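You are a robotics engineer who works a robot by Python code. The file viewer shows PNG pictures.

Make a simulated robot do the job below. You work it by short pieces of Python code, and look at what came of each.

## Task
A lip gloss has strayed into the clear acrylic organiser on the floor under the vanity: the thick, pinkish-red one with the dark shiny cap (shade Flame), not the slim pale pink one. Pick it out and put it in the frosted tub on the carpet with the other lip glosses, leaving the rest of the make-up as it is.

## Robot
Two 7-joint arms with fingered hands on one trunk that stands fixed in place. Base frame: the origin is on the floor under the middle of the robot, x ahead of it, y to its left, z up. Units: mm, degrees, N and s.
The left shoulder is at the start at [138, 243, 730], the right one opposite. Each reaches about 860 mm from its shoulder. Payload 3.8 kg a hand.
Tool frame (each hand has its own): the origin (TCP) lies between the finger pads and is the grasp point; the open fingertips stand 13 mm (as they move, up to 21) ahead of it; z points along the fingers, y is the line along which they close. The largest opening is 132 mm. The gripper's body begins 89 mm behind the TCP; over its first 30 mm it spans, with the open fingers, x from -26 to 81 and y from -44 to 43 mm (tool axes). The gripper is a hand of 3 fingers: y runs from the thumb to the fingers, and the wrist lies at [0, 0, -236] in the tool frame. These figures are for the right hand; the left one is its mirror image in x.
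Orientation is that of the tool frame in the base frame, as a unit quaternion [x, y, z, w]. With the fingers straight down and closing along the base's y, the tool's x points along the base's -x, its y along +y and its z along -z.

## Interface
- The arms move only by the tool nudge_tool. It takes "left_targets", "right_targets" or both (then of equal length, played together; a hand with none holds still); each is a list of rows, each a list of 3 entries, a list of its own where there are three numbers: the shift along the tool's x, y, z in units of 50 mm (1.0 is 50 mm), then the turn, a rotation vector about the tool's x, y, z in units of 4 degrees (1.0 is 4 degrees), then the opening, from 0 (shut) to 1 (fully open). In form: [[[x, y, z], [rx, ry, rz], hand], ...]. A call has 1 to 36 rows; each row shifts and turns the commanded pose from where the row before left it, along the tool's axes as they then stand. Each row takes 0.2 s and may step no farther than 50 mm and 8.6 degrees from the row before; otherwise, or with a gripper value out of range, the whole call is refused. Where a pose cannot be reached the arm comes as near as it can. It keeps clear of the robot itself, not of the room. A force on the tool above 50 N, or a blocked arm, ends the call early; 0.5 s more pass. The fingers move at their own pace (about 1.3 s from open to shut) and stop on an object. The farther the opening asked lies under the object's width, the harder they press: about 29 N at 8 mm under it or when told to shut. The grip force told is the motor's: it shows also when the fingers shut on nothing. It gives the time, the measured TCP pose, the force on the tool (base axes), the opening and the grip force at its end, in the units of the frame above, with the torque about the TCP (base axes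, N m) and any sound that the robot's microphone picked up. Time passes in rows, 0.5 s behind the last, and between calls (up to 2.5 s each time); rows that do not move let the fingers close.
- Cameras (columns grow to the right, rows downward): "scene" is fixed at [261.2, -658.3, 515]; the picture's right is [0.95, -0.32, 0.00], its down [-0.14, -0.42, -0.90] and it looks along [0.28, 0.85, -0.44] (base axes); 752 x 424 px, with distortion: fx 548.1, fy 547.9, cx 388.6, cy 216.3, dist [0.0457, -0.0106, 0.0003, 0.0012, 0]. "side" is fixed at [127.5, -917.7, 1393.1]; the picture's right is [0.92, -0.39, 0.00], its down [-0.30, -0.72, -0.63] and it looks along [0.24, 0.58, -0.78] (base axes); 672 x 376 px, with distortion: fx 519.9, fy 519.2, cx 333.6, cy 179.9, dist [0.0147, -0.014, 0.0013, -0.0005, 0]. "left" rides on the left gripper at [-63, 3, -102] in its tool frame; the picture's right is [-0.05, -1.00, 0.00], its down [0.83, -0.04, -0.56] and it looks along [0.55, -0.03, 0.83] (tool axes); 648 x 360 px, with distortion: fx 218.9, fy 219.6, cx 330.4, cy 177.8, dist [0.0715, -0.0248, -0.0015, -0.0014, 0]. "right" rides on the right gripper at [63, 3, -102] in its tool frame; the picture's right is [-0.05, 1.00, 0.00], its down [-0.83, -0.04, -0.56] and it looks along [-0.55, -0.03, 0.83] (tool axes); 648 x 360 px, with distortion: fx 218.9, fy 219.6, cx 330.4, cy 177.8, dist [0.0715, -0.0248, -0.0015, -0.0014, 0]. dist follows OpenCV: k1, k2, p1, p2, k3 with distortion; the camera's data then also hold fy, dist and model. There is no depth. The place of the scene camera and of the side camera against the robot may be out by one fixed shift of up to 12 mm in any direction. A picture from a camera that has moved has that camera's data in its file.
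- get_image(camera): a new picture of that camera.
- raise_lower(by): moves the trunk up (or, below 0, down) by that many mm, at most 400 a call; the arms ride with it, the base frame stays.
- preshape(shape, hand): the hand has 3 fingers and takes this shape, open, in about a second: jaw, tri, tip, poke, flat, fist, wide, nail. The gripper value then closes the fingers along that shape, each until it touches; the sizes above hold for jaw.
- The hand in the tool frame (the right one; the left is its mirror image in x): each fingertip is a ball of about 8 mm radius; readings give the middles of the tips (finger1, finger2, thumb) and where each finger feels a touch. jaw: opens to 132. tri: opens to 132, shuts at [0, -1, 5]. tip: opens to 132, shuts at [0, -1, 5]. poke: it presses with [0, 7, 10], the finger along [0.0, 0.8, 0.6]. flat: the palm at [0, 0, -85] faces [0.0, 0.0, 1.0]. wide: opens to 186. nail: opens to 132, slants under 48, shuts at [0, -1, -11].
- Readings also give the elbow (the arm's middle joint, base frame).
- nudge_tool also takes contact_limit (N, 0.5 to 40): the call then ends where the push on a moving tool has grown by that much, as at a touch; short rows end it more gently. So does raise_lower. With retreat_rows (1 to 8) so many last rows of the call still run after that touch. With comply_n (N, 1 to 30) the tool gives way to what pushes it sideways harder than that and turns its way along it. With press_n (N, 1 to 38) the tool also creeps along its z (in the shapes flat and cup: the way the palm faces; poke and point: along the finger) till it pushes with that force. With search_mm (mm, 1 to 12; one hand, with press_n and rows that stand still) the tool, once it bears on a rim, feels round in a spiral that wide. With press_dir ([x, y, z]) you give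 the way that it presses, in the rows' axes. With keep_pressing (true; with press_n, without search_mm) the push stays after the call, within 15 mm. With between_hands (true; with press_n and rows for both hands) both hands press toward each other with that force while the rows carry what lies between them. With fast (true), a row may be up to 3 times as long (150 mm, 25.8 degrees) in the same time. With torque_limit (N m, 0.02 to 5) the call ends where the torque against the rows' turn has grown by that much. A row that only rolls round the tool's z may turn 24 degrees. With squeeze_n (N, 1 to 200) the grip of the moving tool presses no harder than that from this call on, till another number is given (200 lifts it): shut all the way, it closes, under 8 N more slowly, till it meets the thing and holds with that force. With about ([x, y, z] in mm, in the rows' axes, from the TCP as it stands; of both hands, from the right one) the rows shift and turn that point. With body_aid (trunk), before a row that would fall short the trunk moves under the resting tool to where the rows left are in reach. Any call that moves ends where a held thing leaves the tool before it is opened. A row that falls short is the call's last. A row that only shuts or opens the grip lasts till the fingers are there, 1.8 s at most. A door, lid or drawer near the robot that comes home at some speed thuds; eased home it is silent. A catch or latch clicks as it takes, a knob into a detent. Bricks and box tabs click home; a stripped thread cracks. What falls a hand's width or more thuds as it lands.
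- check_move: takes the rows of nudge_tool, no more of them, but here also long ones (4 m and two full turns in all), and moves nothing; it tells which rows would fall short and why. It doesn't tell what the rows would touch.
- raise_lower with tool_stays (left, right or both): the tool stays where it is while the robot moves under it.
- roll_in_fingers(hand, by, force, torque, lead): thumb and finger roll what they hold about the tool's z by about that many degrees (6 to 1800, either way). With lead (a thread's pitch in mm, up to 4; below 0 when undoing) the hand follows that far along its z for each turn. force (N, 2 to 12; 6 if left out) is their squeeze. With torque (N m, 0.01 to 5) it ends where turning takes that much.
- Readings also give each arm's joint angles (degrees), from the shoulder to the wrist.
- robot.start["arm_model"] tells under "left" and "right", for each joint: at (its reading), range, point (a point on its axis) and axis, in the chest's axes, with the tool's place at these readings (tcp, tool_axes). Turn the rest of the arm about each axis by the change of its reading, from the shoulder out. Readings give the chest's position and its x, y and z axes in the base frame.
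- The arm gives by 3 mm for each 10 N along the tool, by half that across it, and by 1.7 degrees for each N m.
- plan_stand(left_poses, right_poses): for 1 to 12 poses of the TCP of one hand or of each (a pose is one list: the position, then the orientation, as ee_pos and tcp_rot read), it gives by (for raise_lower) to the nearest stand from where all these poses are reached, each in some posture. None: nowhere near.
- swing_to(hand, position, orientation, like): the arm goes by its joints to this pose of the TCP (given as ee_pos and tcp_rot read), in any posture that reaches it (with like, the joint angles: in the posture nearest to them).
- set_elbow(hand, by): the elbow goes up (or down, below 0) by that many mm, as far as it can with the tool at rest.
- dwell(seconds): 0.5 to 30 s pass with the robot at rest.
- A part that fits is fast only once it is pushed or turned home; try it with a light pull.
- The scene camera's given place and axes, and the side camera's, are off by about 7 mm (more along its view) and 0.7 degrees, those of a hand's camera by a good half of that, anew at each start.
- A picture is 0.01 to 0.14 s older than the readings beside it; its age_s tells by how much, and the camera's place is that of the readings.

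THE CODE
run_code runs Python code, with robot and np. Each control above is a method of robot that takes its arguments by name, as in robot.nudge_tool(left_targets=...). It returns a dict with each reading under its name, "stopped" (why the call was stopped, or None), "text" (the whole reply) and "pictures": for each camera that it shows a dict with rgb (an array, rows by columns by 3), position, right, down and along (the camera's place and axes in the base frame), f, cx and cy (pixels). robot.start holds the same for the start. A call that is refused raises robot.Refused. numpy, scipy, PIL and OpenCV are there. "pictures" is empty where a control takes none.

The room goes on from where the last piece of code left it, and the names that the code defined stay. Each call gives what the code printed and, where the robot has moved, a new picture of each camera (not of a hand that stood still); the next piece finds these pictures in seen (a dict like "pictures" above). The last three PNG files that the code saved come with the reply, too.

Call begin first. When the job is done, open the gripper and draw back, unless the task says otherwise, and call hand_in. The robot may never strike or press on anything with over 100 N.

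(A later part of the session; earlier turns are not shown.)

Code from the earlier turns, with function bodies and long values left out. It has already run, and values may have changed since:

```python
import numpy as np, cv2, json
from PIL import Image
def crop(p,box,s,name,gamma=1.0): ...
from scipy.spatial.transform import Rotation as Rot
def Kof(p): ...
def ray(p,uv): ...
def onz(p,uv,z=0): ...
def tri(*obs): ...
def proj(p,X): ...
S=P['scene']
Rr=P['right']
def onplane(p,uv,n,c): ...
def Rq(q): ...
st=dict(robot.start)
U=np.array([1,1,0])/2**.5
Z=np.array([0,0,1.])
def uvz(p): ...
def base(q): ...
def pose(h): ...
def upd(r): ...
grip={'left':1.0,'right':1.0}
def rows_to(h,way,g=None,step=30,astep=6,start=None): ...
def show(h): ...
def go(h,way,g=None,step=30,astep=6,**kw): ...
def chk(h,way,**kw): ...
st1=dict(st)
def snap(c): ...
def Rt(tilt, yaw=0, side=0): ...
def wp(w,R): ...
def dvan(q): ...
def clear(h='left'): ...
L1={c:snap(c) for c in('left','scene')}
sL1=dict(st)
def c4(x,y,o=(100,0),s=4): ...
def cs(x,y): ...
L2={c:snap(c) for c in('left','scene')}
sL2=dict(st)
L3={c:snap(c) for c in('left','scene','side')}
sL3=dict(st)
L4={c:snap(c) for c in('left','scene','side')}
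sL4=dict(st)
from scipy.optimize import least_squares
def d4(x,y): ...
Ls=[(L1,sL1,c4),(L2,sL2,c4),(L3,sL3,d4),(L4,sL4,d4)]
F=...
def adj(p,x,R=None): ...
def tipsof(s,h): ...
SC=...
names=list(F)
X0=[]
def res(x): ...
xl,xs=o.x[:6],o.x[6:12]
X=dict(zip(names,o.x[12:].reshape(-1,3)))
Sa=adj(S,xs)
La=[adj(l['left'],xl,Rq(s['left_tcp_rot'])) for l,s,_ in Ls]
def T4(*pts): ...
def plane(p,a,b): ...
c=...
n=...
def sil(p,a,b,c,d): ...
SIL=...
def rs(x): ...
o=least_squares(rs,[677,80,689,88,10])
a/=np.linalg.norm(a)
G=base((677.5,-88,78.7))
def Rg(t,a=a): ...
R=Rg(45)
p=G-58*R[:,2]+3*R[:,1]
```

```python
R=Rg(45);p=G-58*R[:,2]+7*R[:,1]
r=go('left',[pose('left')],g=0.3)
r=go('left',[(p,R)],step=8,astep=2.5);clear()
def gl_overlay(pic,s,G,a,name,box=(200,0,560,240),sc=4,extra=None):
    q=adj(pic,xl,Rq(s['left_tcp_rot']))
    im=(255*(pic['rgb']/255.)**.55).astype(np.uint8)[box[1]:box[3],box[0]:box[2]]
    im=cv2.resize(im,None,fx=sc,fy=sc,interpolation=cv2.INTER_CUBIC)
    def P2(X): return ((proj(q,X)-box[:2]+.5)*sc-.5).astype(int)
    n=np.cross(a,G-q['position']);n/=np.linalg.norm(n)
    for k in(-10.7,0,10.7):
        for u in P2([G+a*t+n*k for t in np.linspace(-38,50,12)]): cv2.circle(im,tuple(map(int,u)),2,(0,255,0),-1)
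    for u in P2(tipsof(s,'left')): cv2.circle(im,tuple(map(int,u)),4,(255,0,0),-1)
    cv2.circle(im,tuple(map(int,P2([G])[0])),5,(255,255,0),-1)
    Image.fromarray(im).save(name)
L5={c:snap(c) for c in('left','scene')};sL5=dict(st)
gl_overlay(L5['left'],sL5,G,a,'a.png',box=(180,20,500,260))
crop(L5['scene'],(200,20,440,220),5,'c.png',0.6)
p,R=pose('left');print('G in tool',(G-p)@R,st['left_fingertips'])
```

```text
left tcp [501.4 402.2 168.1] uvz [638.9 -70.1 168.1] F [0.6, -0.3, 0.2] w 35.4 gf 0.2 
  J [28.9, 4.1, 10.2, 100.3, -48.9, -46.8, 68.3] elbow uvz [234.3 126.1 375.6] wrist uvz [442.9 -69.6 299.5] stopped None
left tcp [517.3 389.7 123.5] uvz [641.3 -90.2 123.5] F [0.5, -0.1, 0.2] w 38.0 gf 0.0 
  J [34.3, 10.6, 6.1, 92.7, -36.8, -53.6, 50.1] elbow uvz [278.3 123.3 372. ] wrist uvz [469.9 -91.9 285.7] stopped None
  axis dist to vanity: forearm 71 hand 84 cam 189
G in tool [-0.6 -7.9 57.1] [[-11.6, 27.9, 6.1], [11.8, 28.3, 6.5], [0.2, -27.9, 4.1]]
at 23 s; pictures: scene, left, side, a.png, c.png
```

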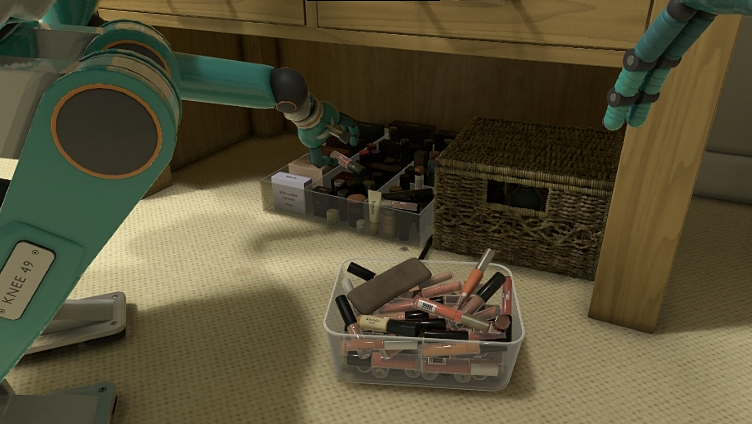

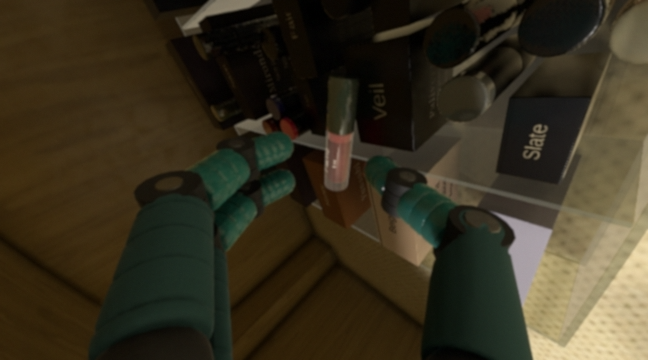

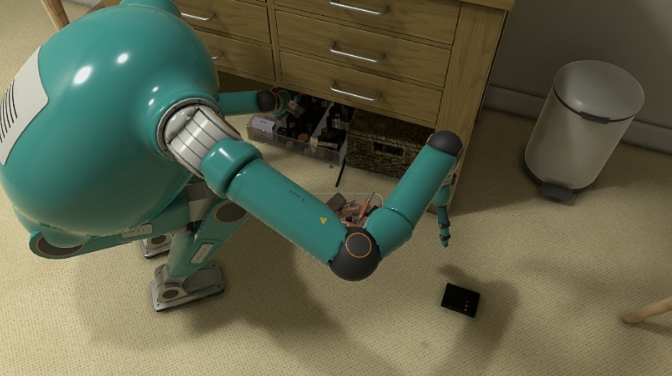

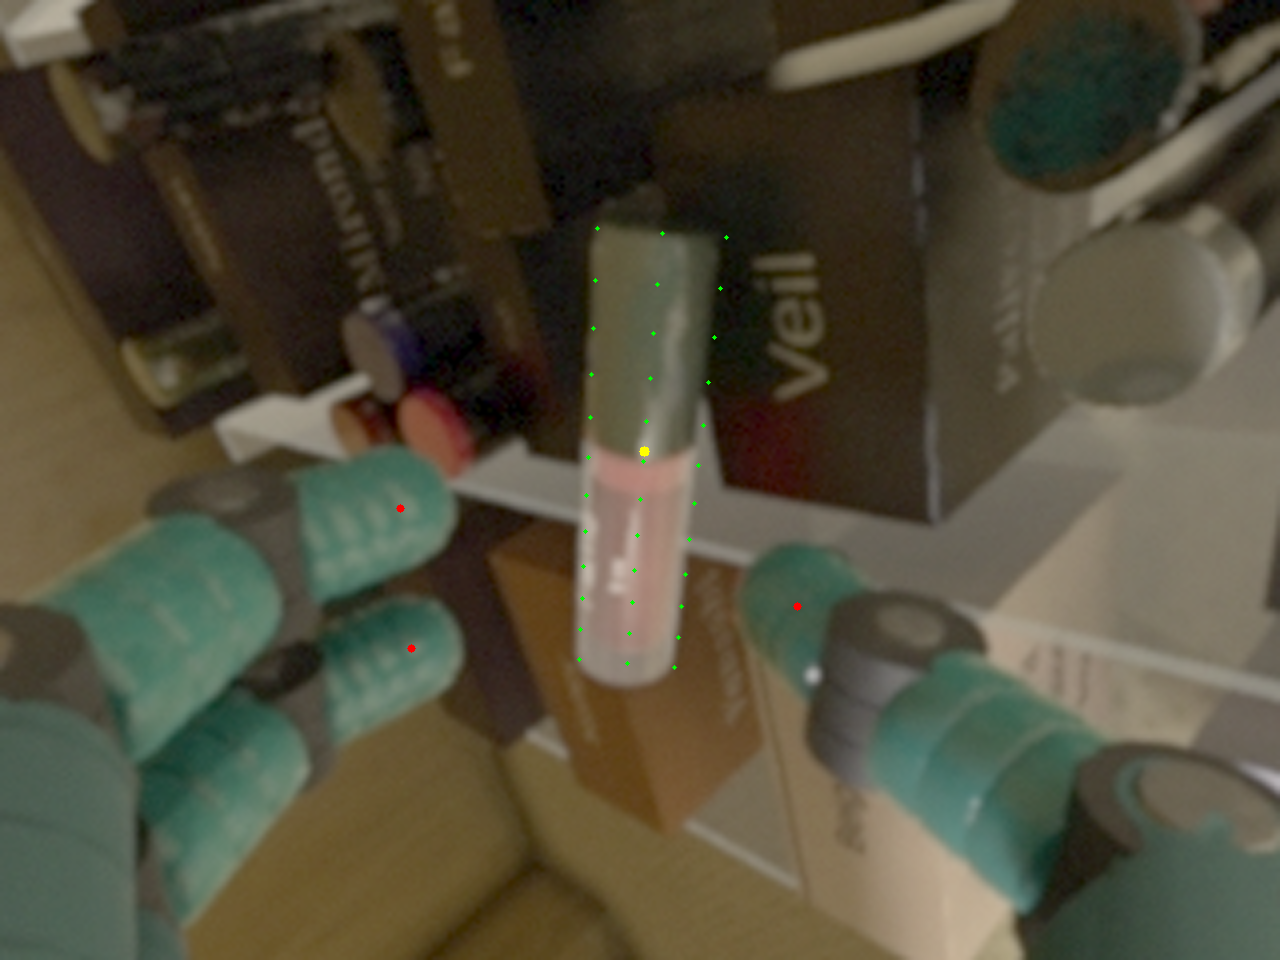

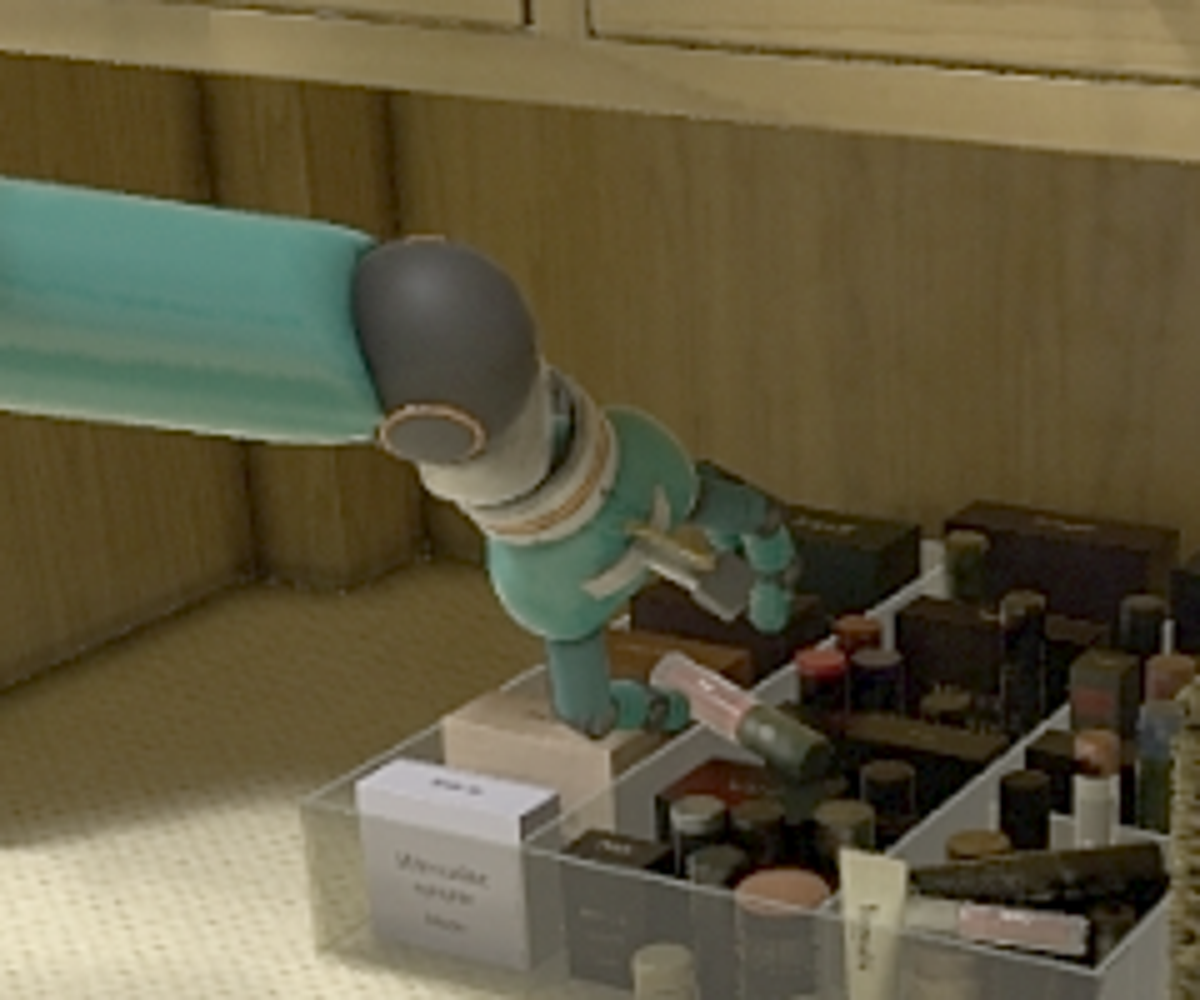

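```python
R=Rg(36);p=G-25*R[:,2]+3*R[:,1]
r=go('left',[(p,R)],step=5,astep=1.5,contact_limit=4);clear()
L6={c:snap(c) for c in('left','scene')};sL6=dict(st)
gl_overlay(L6['left'],sL6,G,a,'a.png',box=(180,20,500,260))
crop(L6['scene'],(200,20,440,220),5,'c.png',0.6)
p,R=pose('left');print('G in tool',(G-p)@R,st['left_fingertips'],uvz(tipsof(st,'left')))
```

```text
left tcp [531.6 405.6 100.5] uvz [662.7 -89.1 100.5] F [0.8, -0.1, -0.1] w 38.0 gf 0.1 
  J [40.7, 14.4, 8.9, 85.8, -24.5, -58.7, 42.8] elbow uvz [319.  100.6 368.6] wrist uvz [ 517.3 -101.7  286. ] stopped None
  axis dist to vanity: forearm 54 hand 84 cam 202
G in tool [-0.9 -1.6 26.3] [[-11.6, 27.9, 6.1], [11.8, 28.3, 6.5], [0.2, -27.9, 4.1]] [[ 685.2 -108.3  109.1]
 [ 690.7  -86.2  114.3]
 [ 644.1  -80.2   81.3]]
at 24 s; pictures: scene, left, side, a.png, c.png
```

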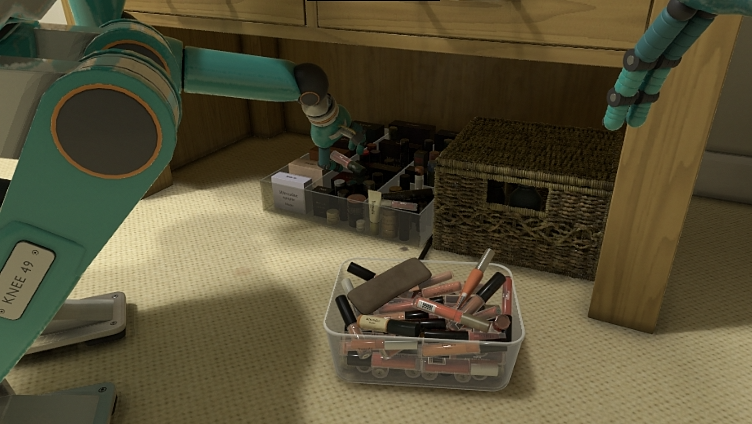

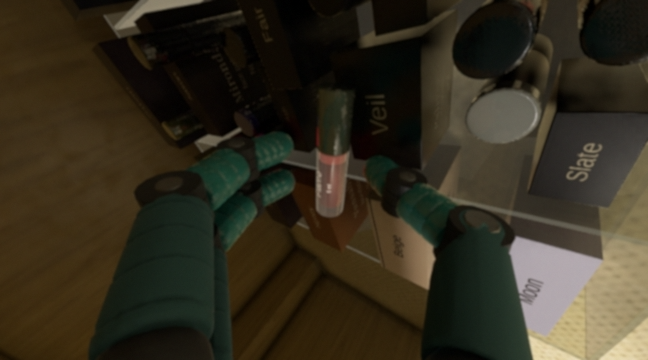

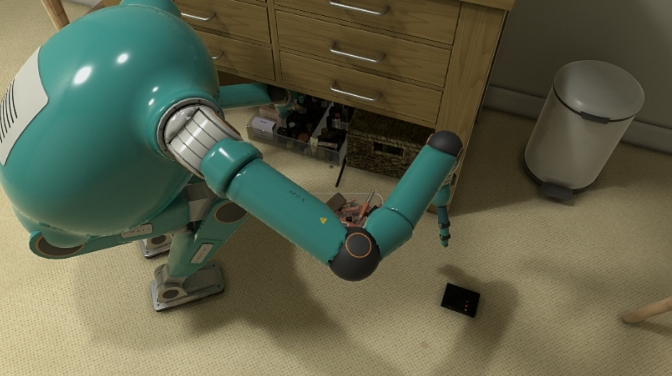

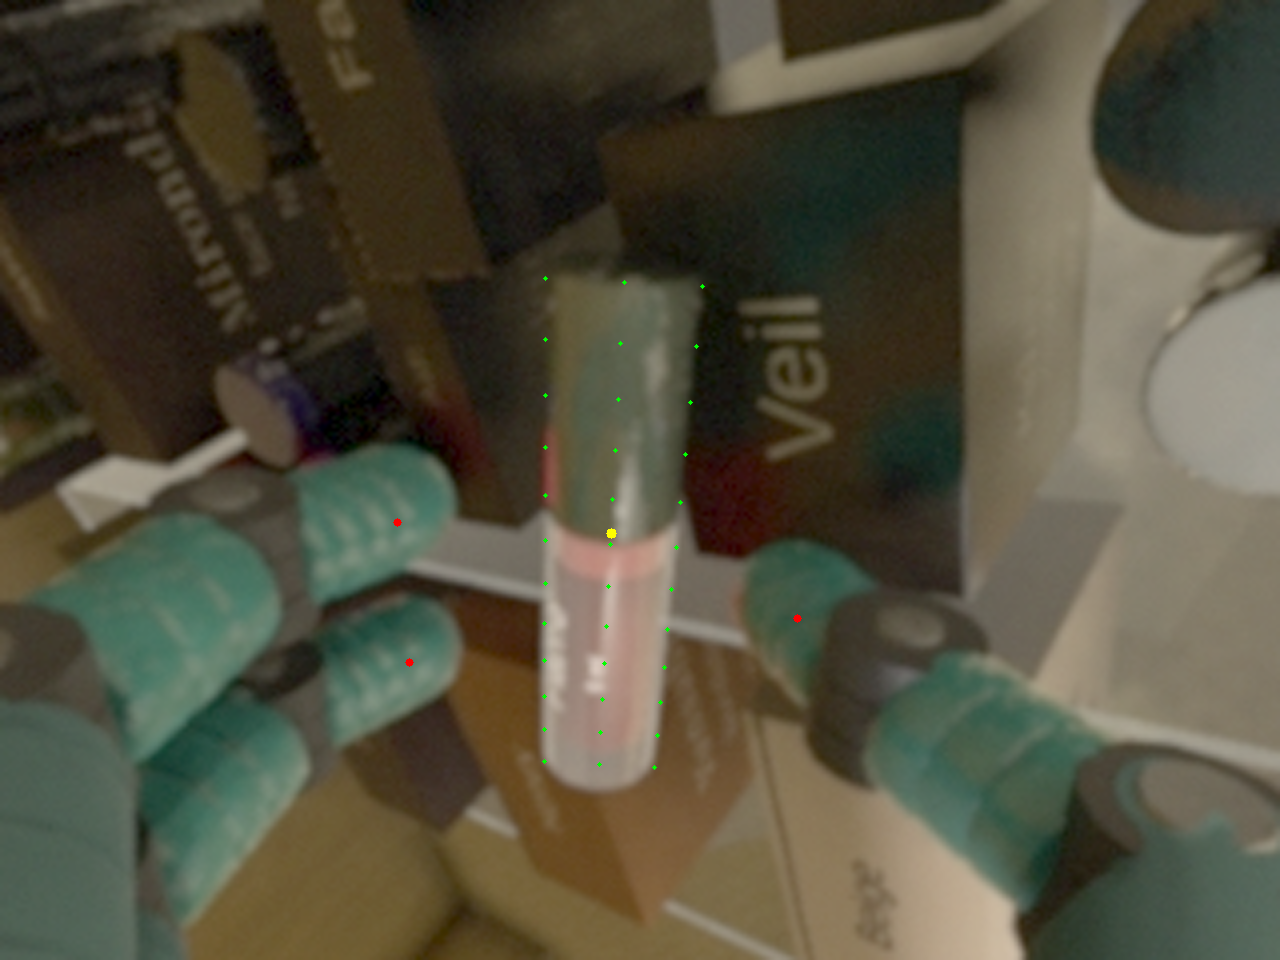

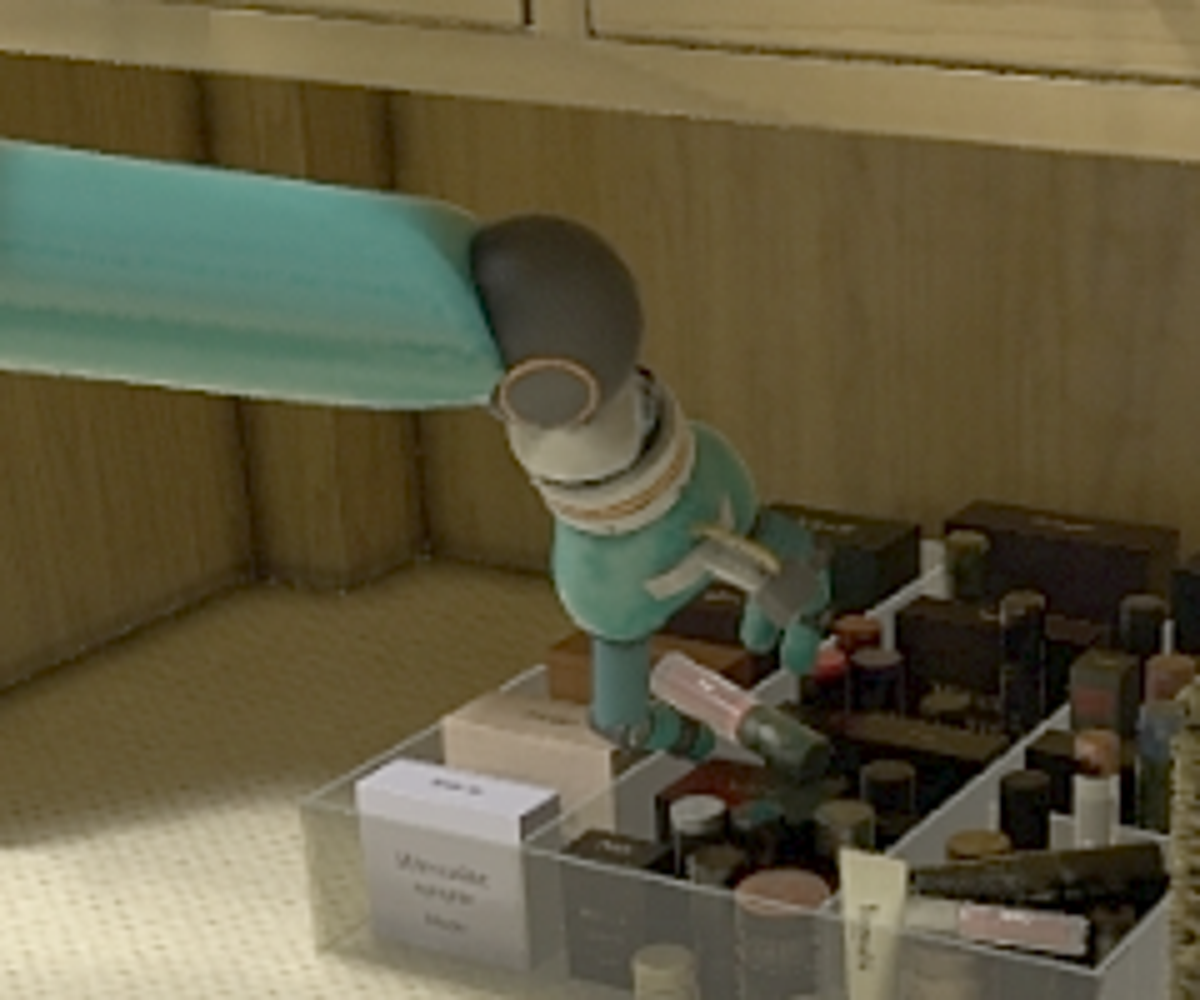

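```python
r=upd(robot.nudge_tool(left_targets=[[[0,0,0],[0,0,0],0.255]]*3,squeeze_n=8));grip['left']=0.255;show('left')
R=Rg(33);p=G-2*a-4.5*R[:,2]+2.5*R[:,1]
r=go('left',[(p,R)],step=3,astep=1,contact_limit=3);clear()
L7={c:snap(c) for c in('left','scene')};sL7=dict(st)
gl_overlay(L7['left'],sL7,G,a,'a.png',box=(180,20,500,260))
crop(L7['scene'],(280,90,420,210),8,'c.png',0.6)
p,R=pose('left');print('G in tool',(G-p)@R,st['left_fingertips'],uvz(tipsof(st,'left')));print(r['text'])
```

```text
left tcp [531.9 405.6 100.9] uvz [662.9 -89.3 100.9] F [-0.2, -0.7, -1.4] w 34.3 gf 0.1 
  J [40.8, 14.4, 8.9, 85.9, -24.5, -58.7, 42.8] elbow uvz [316.7 102.  368. ] wrist uvz [ 517.5 -102.   286.4] stopped None
left tcp [543.3 413.2  86.2] uvz [676.3 -92.   86.2] F [-0.7, -0.1, 1.9] w 33.5 gf 0.1 
  J [44.1, 15.7, 10.1, 80.3, -21.4, -58.5, 41.6] elbow uvz [336.8  91.  369.4] wrist uvz [ 540.7 -108.   278.7] stopped stopped in row 8 (left hand): the force on the tool changed by as much as was asked; the commanded pose now lies on the row's line, as far along as the tool got
  axis dist to vanity: forearm 49 hand 91 cam 213
G in tool [ 2.4 -4.3  7. ] [[-11.9, 25.0, 4.9], [12.2, 24.9, 5.2], [0.4, -24.4, 4.1]] [[ 696.5 -110.4   92.9]
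 [ 701.6  -87.4   98. ]
 [ 659.5  -84.1   69.9]]
clock: 27.6
left_ee_pos: [543.3, 413.2, 86.2]
left_tcp_rot: [0.484, 0.821, 0.301, 0.041]
left_contact_force: [-0.7, -0.1, 1.9]
left_moment: [-0.01, 0.08, -0.04]
left_gripper_width: 33.5
left_grasp_force: 0.1
left_shape: jaw
left_fingertips: [[-11.9, 25.0, 4.9], [12.2, 24.9, 5.2], [0.4, -24.4, 4.1]]
left_touch: [-, -, [-5.5, -27.9, 14.4]]
left_joint angles: [44.1, 15.7, 10.1, 80.3, -21.4, -58.5, 41.6]
left_elbow: [173.8, 302.5, 369.4]
right_ee_pos: [601.6, -359.0, 380.1]
right_tcp_rot: [-0.001, 1.0, 0.0, 0.0]
right_contact_force: [0.0, -0.7, -0.8]
right_moment: [0.01, -0.06, -0.01]
right_gripper_width: 131.7
right_grasp_force: 0.0
right_shape: jaw
right_fingertips: [[11.9, 73.8, 4.9], [-11.9, 74.2, 5.3], [-0.5, -75.2, 3.9]]
right_joint angles: [77.2, 76.8, -27.2, 97.2, 74.9, -93.4, -56.2]
right_elbow: [340.5, -500.0, 610.0]
left joints allow a turn about the tool's z of: [320.0, -70.0]
trunk travel left (down, up): [0.0, 482.0]
chest position: [131.1, -0.0, 709.6]
chest axes: [[0.6749, 0.0001, -0.7379], [0.0, 1.0, 0.0001], [0.7379, -0.0001, 0.6749]]
stopped in row 8 (left hand): the force on the tool changed by as much as was asked; the commanded pose now lies on the row's line, as far along as the tool got
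at 28 s; pictures: scene, left, side, a.png, c.png
```

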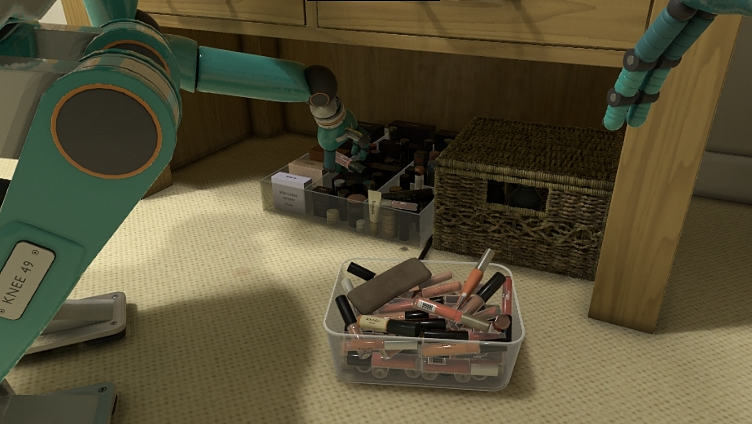

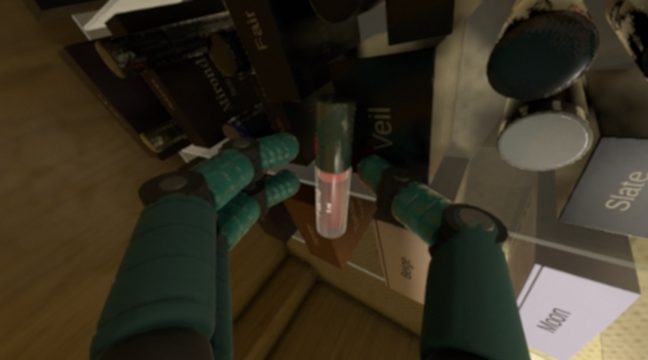

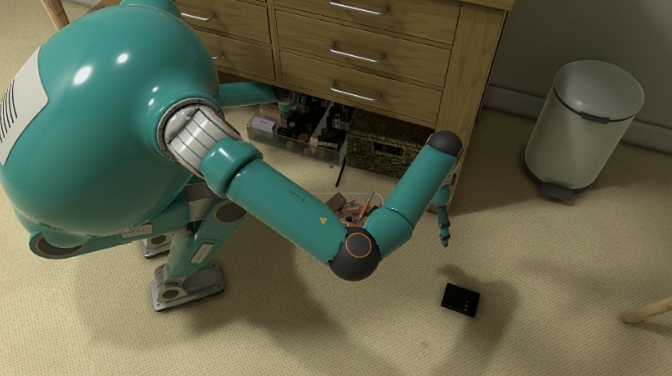

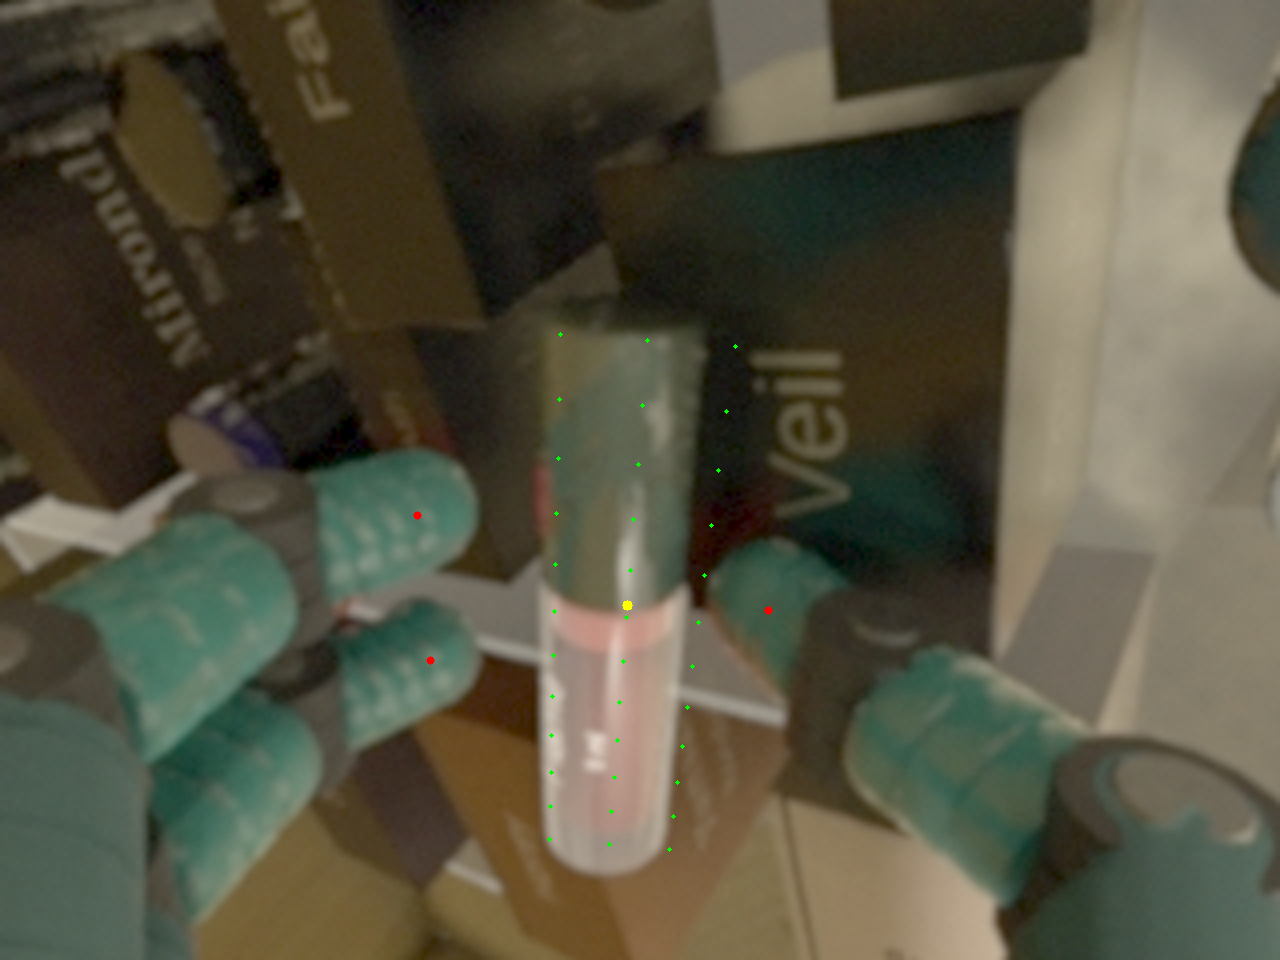

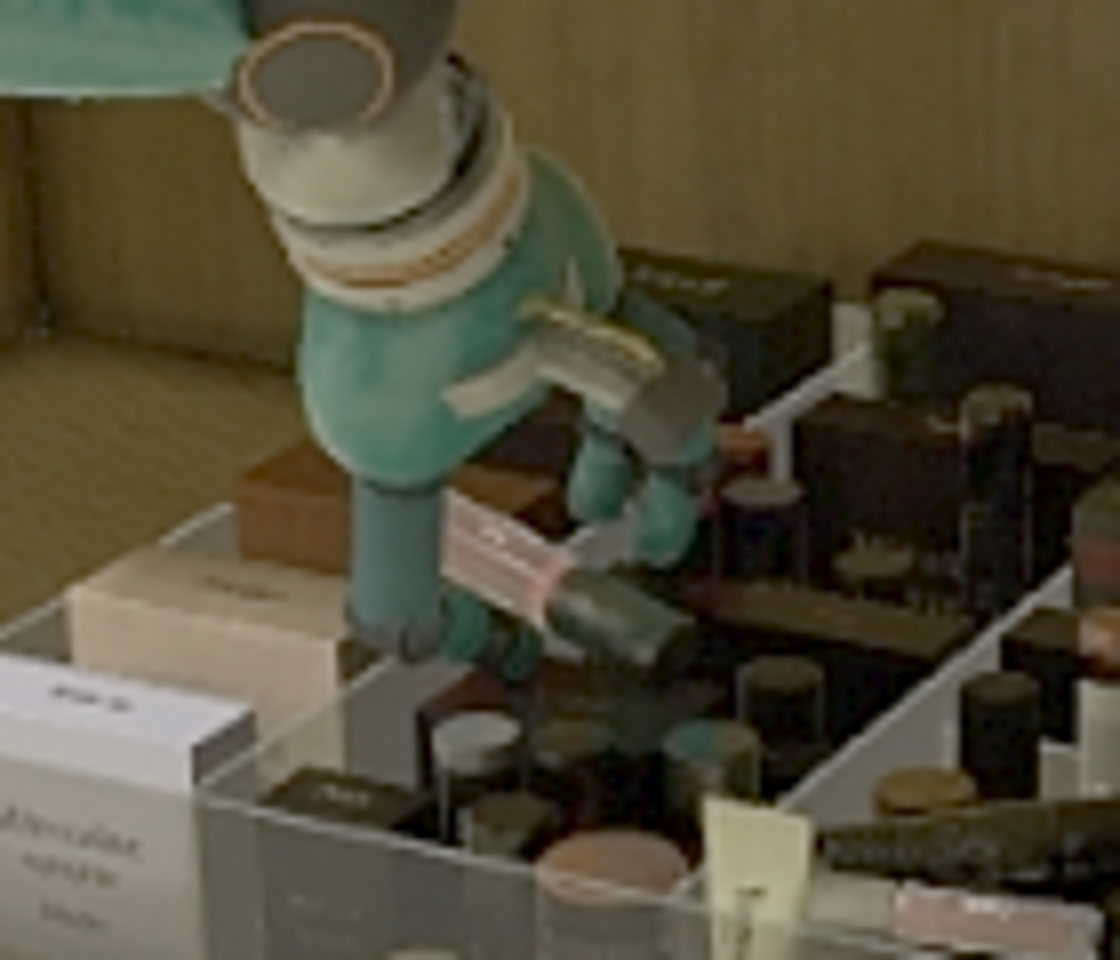

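```python
r=upd(robot.nudge_tool(left_targets=[[[0,0,0],[0,0,0],0.2]]*3,squeeze_n=6));grip['left']=0.2;show('left');print(r.get('left_touch'),st['left_fingertips'])
r=upd(robot.nudge_tool(left_targets=[[[0,0,1.25/50],[0,0,0],0.2]]*2,contact_limit=3));show('left');print(r.get('left_touch'),st['left_fingertips'])
L8={c:snap(c) for c in('left','scene')};sL8=dict(st)
gl_overlay(L8['left'],sL8,G,a,'a.png',box=(180,20,500,260))
crop(L8['scene'],(280,90,420,210),8,'c.png',0.6)
p,R=pose('left');print('G in tool',(G-p)@R,uvz(tipsof(st,'left')))
```

```text
left tcp [543.2 411.   85.3] uvz [674.7 -93.5  85.3] F [1.1, -0.5, 0.4] w 27.5 gf 0.0 
  J [44.1, 15.7, 10.1, 80.2, -21.4, -58.4, 41.7] elbow uvz [336.8  91.  369.4] wrist uvz [ 539.1 -109.5  277.8] stopped None
None [[-12.5, 20.4, 5.2], [11.5, 20.4, 5.0], [-0.2, -21.8, 4.1]]
left tcp [543.7 413.2  84.8] uvz [676.6 -92.3  84.8] F [-0.4, -0.6, 2.6] w 26.8 gf 0.1 
  J [44.3, 15.7, 10.1, 79.8, -21.4, -58.1, 41.8] elbow uvz [335.2  88.7 371.7] wrist uvz [ 541.  -108.3  277.3] stopped None
[None, None, [-5.5, -23.5, 14.5]] [[-12.5, 20.4, 5.2], [11.5, 20.4, 5.0], [-0.2, -21.8, 4.1]]
G in tool [ 2.9 -3.8  5.8] [[ 693.2 -109.9   88.6]
 [ 698.   -87.    94.2]
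 [ 661.7  -85.7   69.8]]
at 29 s; pictures: scene, left, side, a.png, c.png
```

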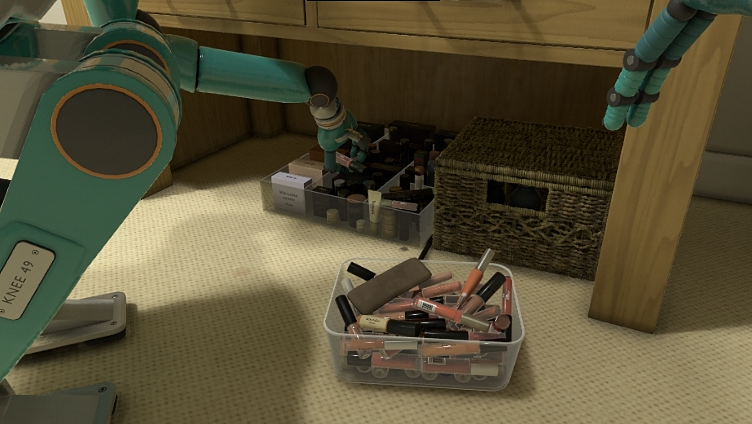

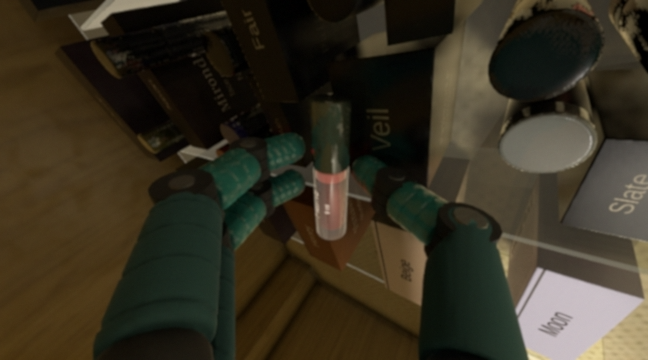

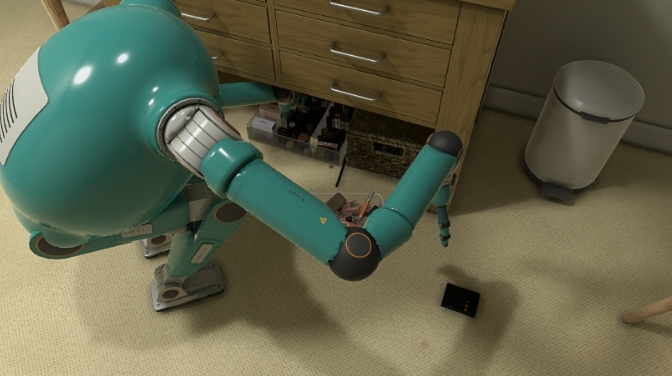

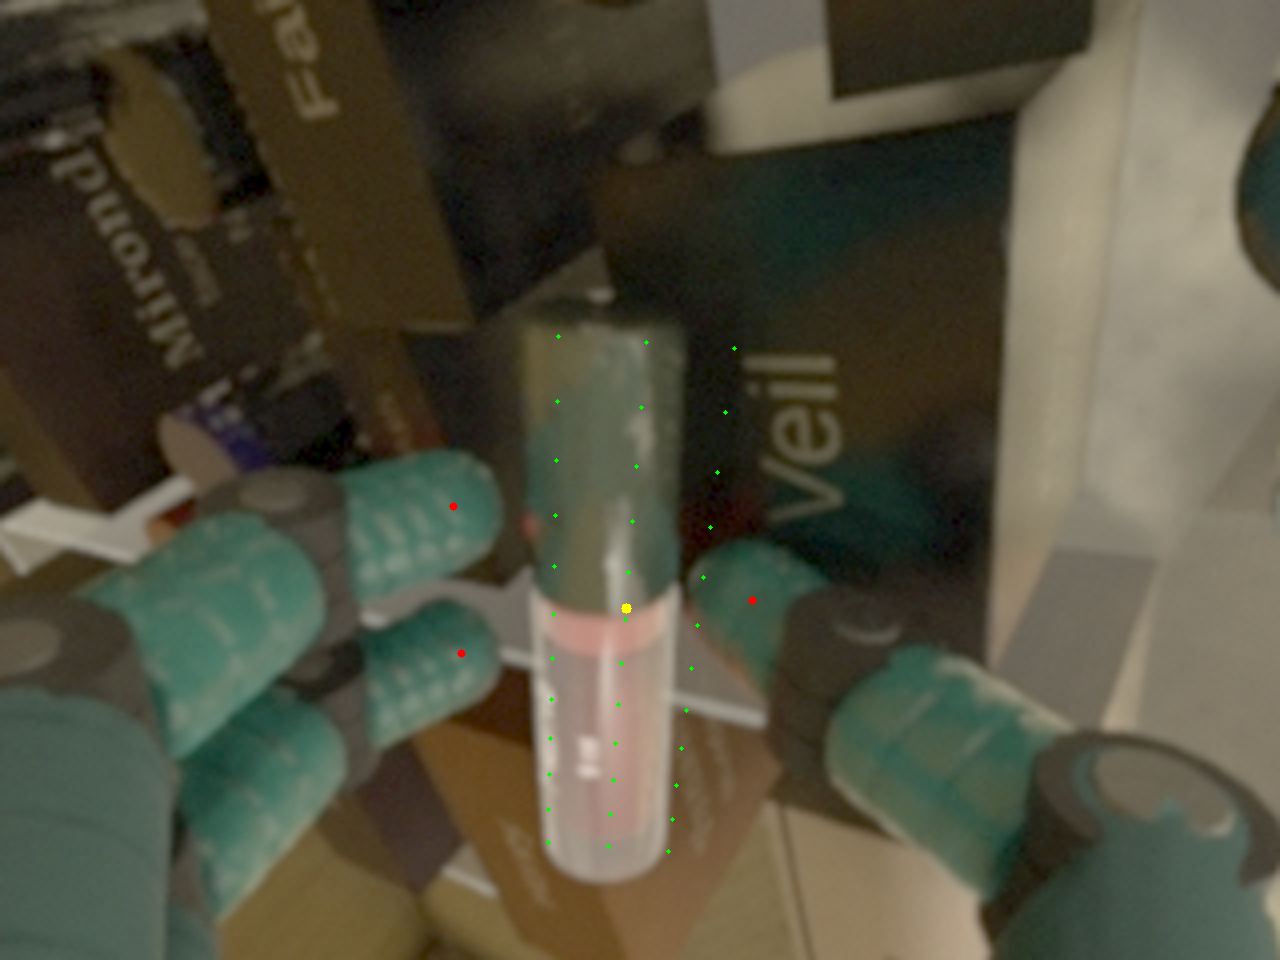

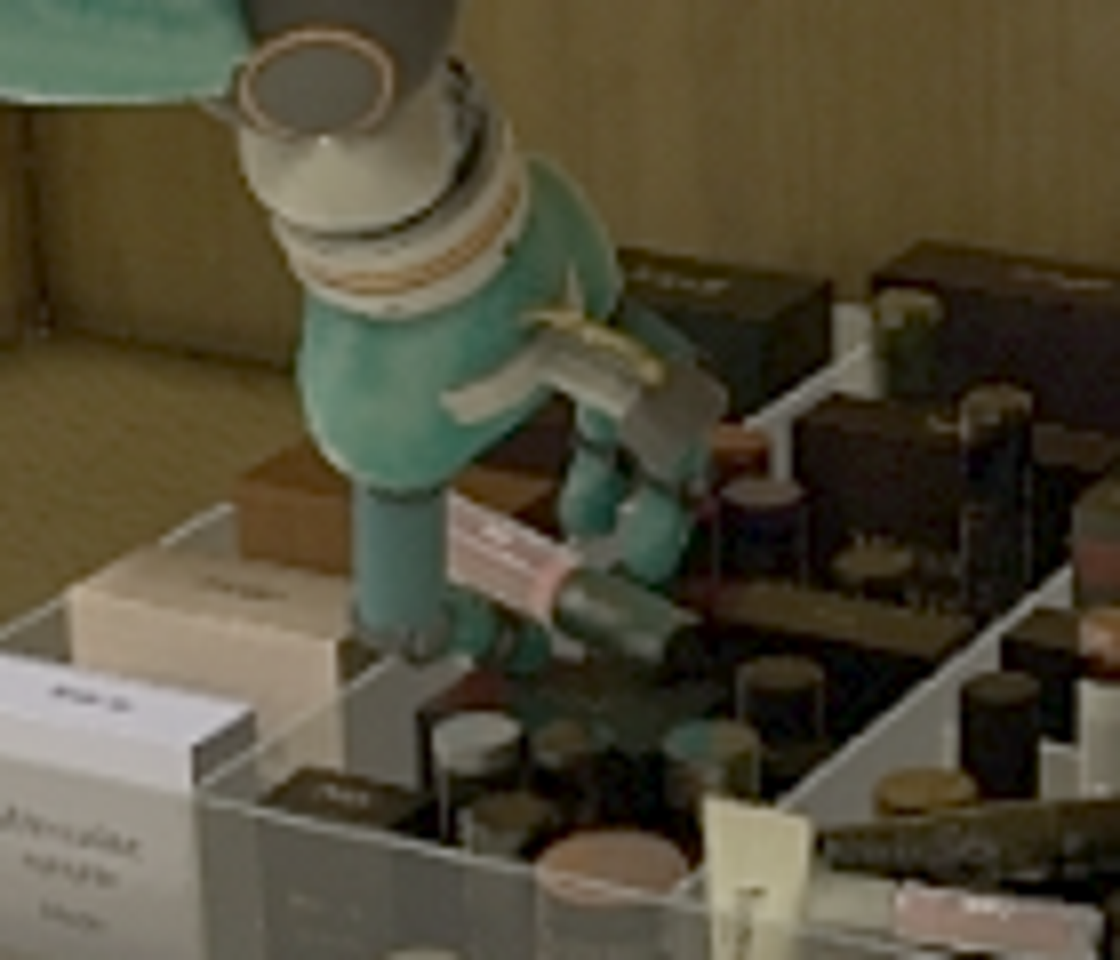

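```python
r=upd(robot.nudge_tool(left_targets=[[[0,0,0],[0,0,0],0.0]]*4,squeeze_n=7));grip['left']=0.0;show('left');print(r.get('left_touch'),st['left_fingertips'])
L9={c:snap(c) for c in('left','scene')};sL9=dict(st)
gl_overlay(L9['left'],sL9,G,a,'a.png',box=(180,20,500,260))
crop(L9['scene'],(280,90,420,210),8,'c.png',0.6)
```

```text
left tcp [543.7 414.9  83.4] uvz [677.8 -91.1  83.4] F [0.5, 0.9, -0.4] w 17.0 gf 6.8 
  J [44.3, 15.7, 10.1, 79.6, -21.5, -58.0, 41.8] elbow uvz [335.2  88.7 371.7] wrist uvz [ 542.2 -107.1  275.9] stopped None
[[-12.3, 10.6, 7.9], [11.4, 10.4, 8.3], [-0.9, -10.5, 5.1]] [[-12.1, 16.3, 5.1], [12.9, 16.4, 4.9], [0.6, -17.0, 4.1]]
at 31 s; pictures: scene, left, side, a.png, c.png
```

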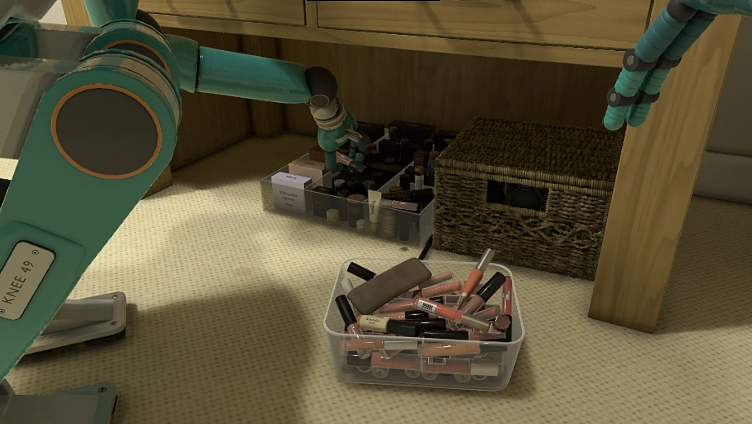

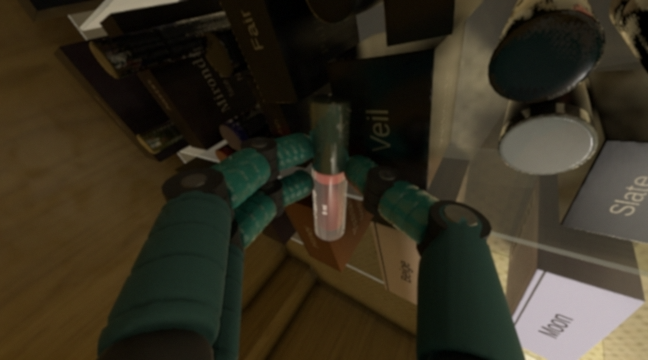

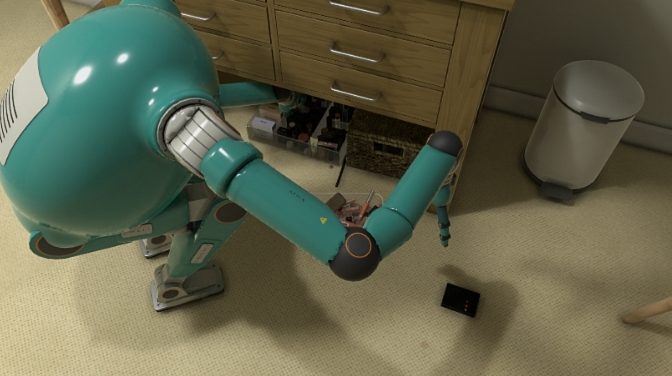

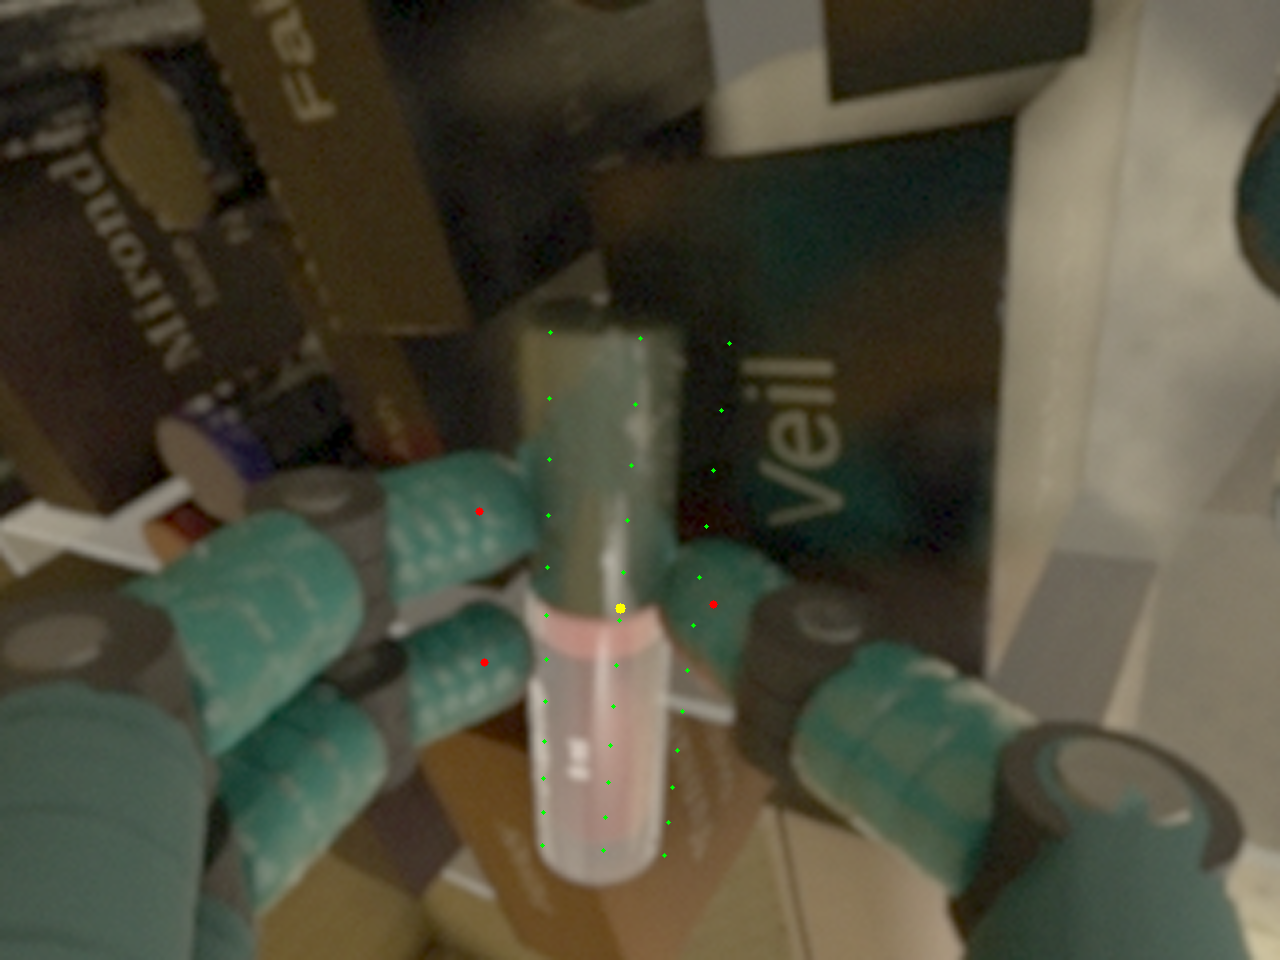

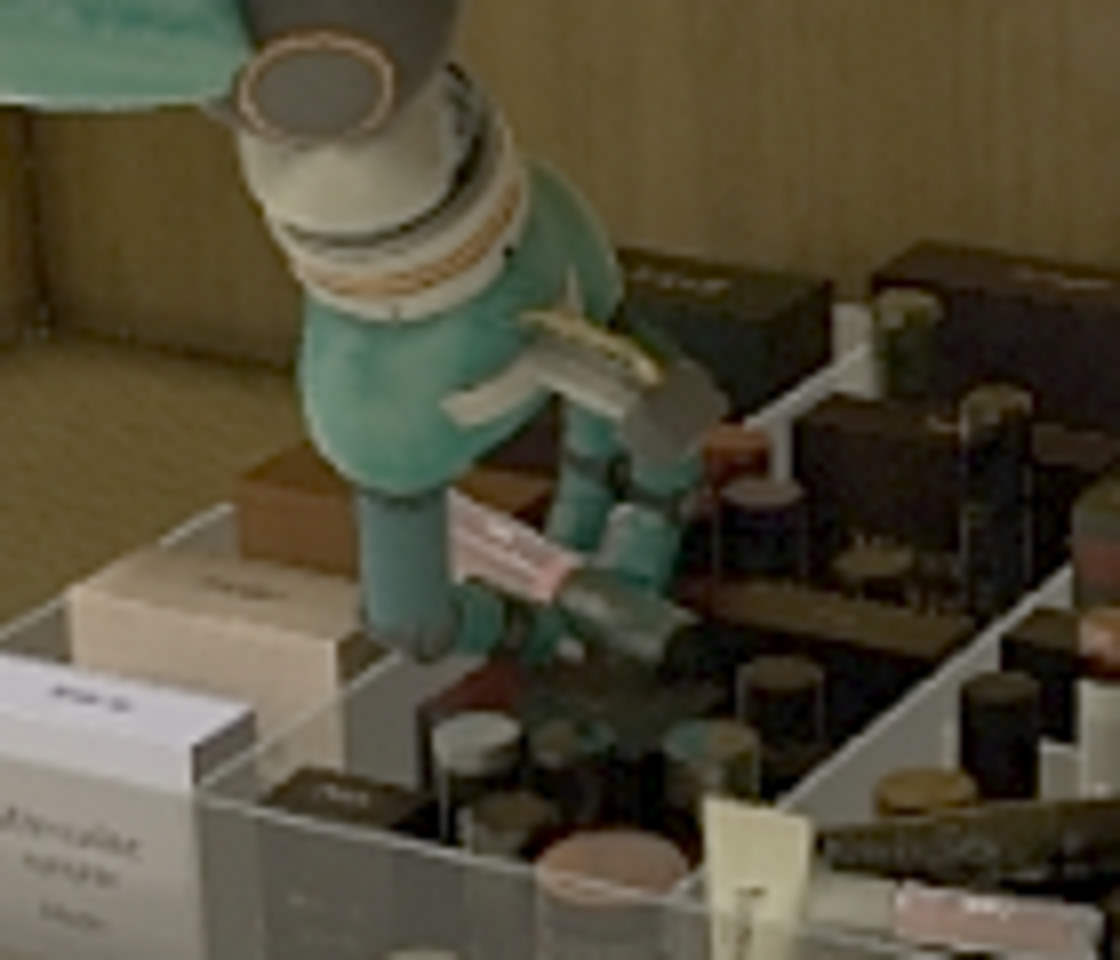

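```python
p,R=pose('left')
r=go('left',[(p+base((-4,0,6)),None)],step=2);clear();print(r.get('left_touch'),st['left_fingertips'])
for i in range(2):
    r=upd(robot.dwell(seconds=1.5));print(r.get('left_touch'),st['left_fingertips'],st['left_gripper_width'],st['left_contact_force'])
L10={c:snap(c) for c in('left','scene')};sL10=dict(st)
crop(L10['left'],(180,20,500,260),4,'a.png',0.55)
crop(L10['scene'],(280,90,420,210),8,'c.png',0.6)
```

```text
left tcp [540.2 411.3  90.3] uvz [672.8 -91.1  90.3] F [0.6, 0.3, -0.4] w 16.9 gf 6.7 
  J [43.5, 15.4, 10.0, 81.8, -21.4, -59.3, 41.3] elbow uvz [331.9  90.9 369.3] wrist uvz [ 537.2 -107.1  282.8] stopped None
  axis dist to vanity: forearm 49 hand 87 cam 209
[[-11.7, 11.3, 7.8], [11.2, 10.0, 7.9], [-0.1, -10.5, 4.6]] [[-12.5, 16.5, 5.0], [12.9, 16.4, 4.9], [0.6, -17.0, 4.1]]
[[-12.0, 11.5, 8.0], [11.1, 10.3, 8.0], [0.1, -9.8, 4.6]] [[-12.5, 16.5, 5.0], [12.9, 16.4, 4.9], [0.6, -17.0, 4.1]] 16.9 [-0.1, -0.2, -0.2]
[[-12.1, 11.0, 7.9], [11.7, 9.7, 8.3], [0.0, -10.1, 5.4]] [[-12.5, 16.5, 5.0], [12.9, 16.4, 4.9], [0.6, -17.0, 4.1]] 16.9 [0.6, 1.0, 0.2]
at 35 s; pictures: scene, left, side, a.png, c.png
```

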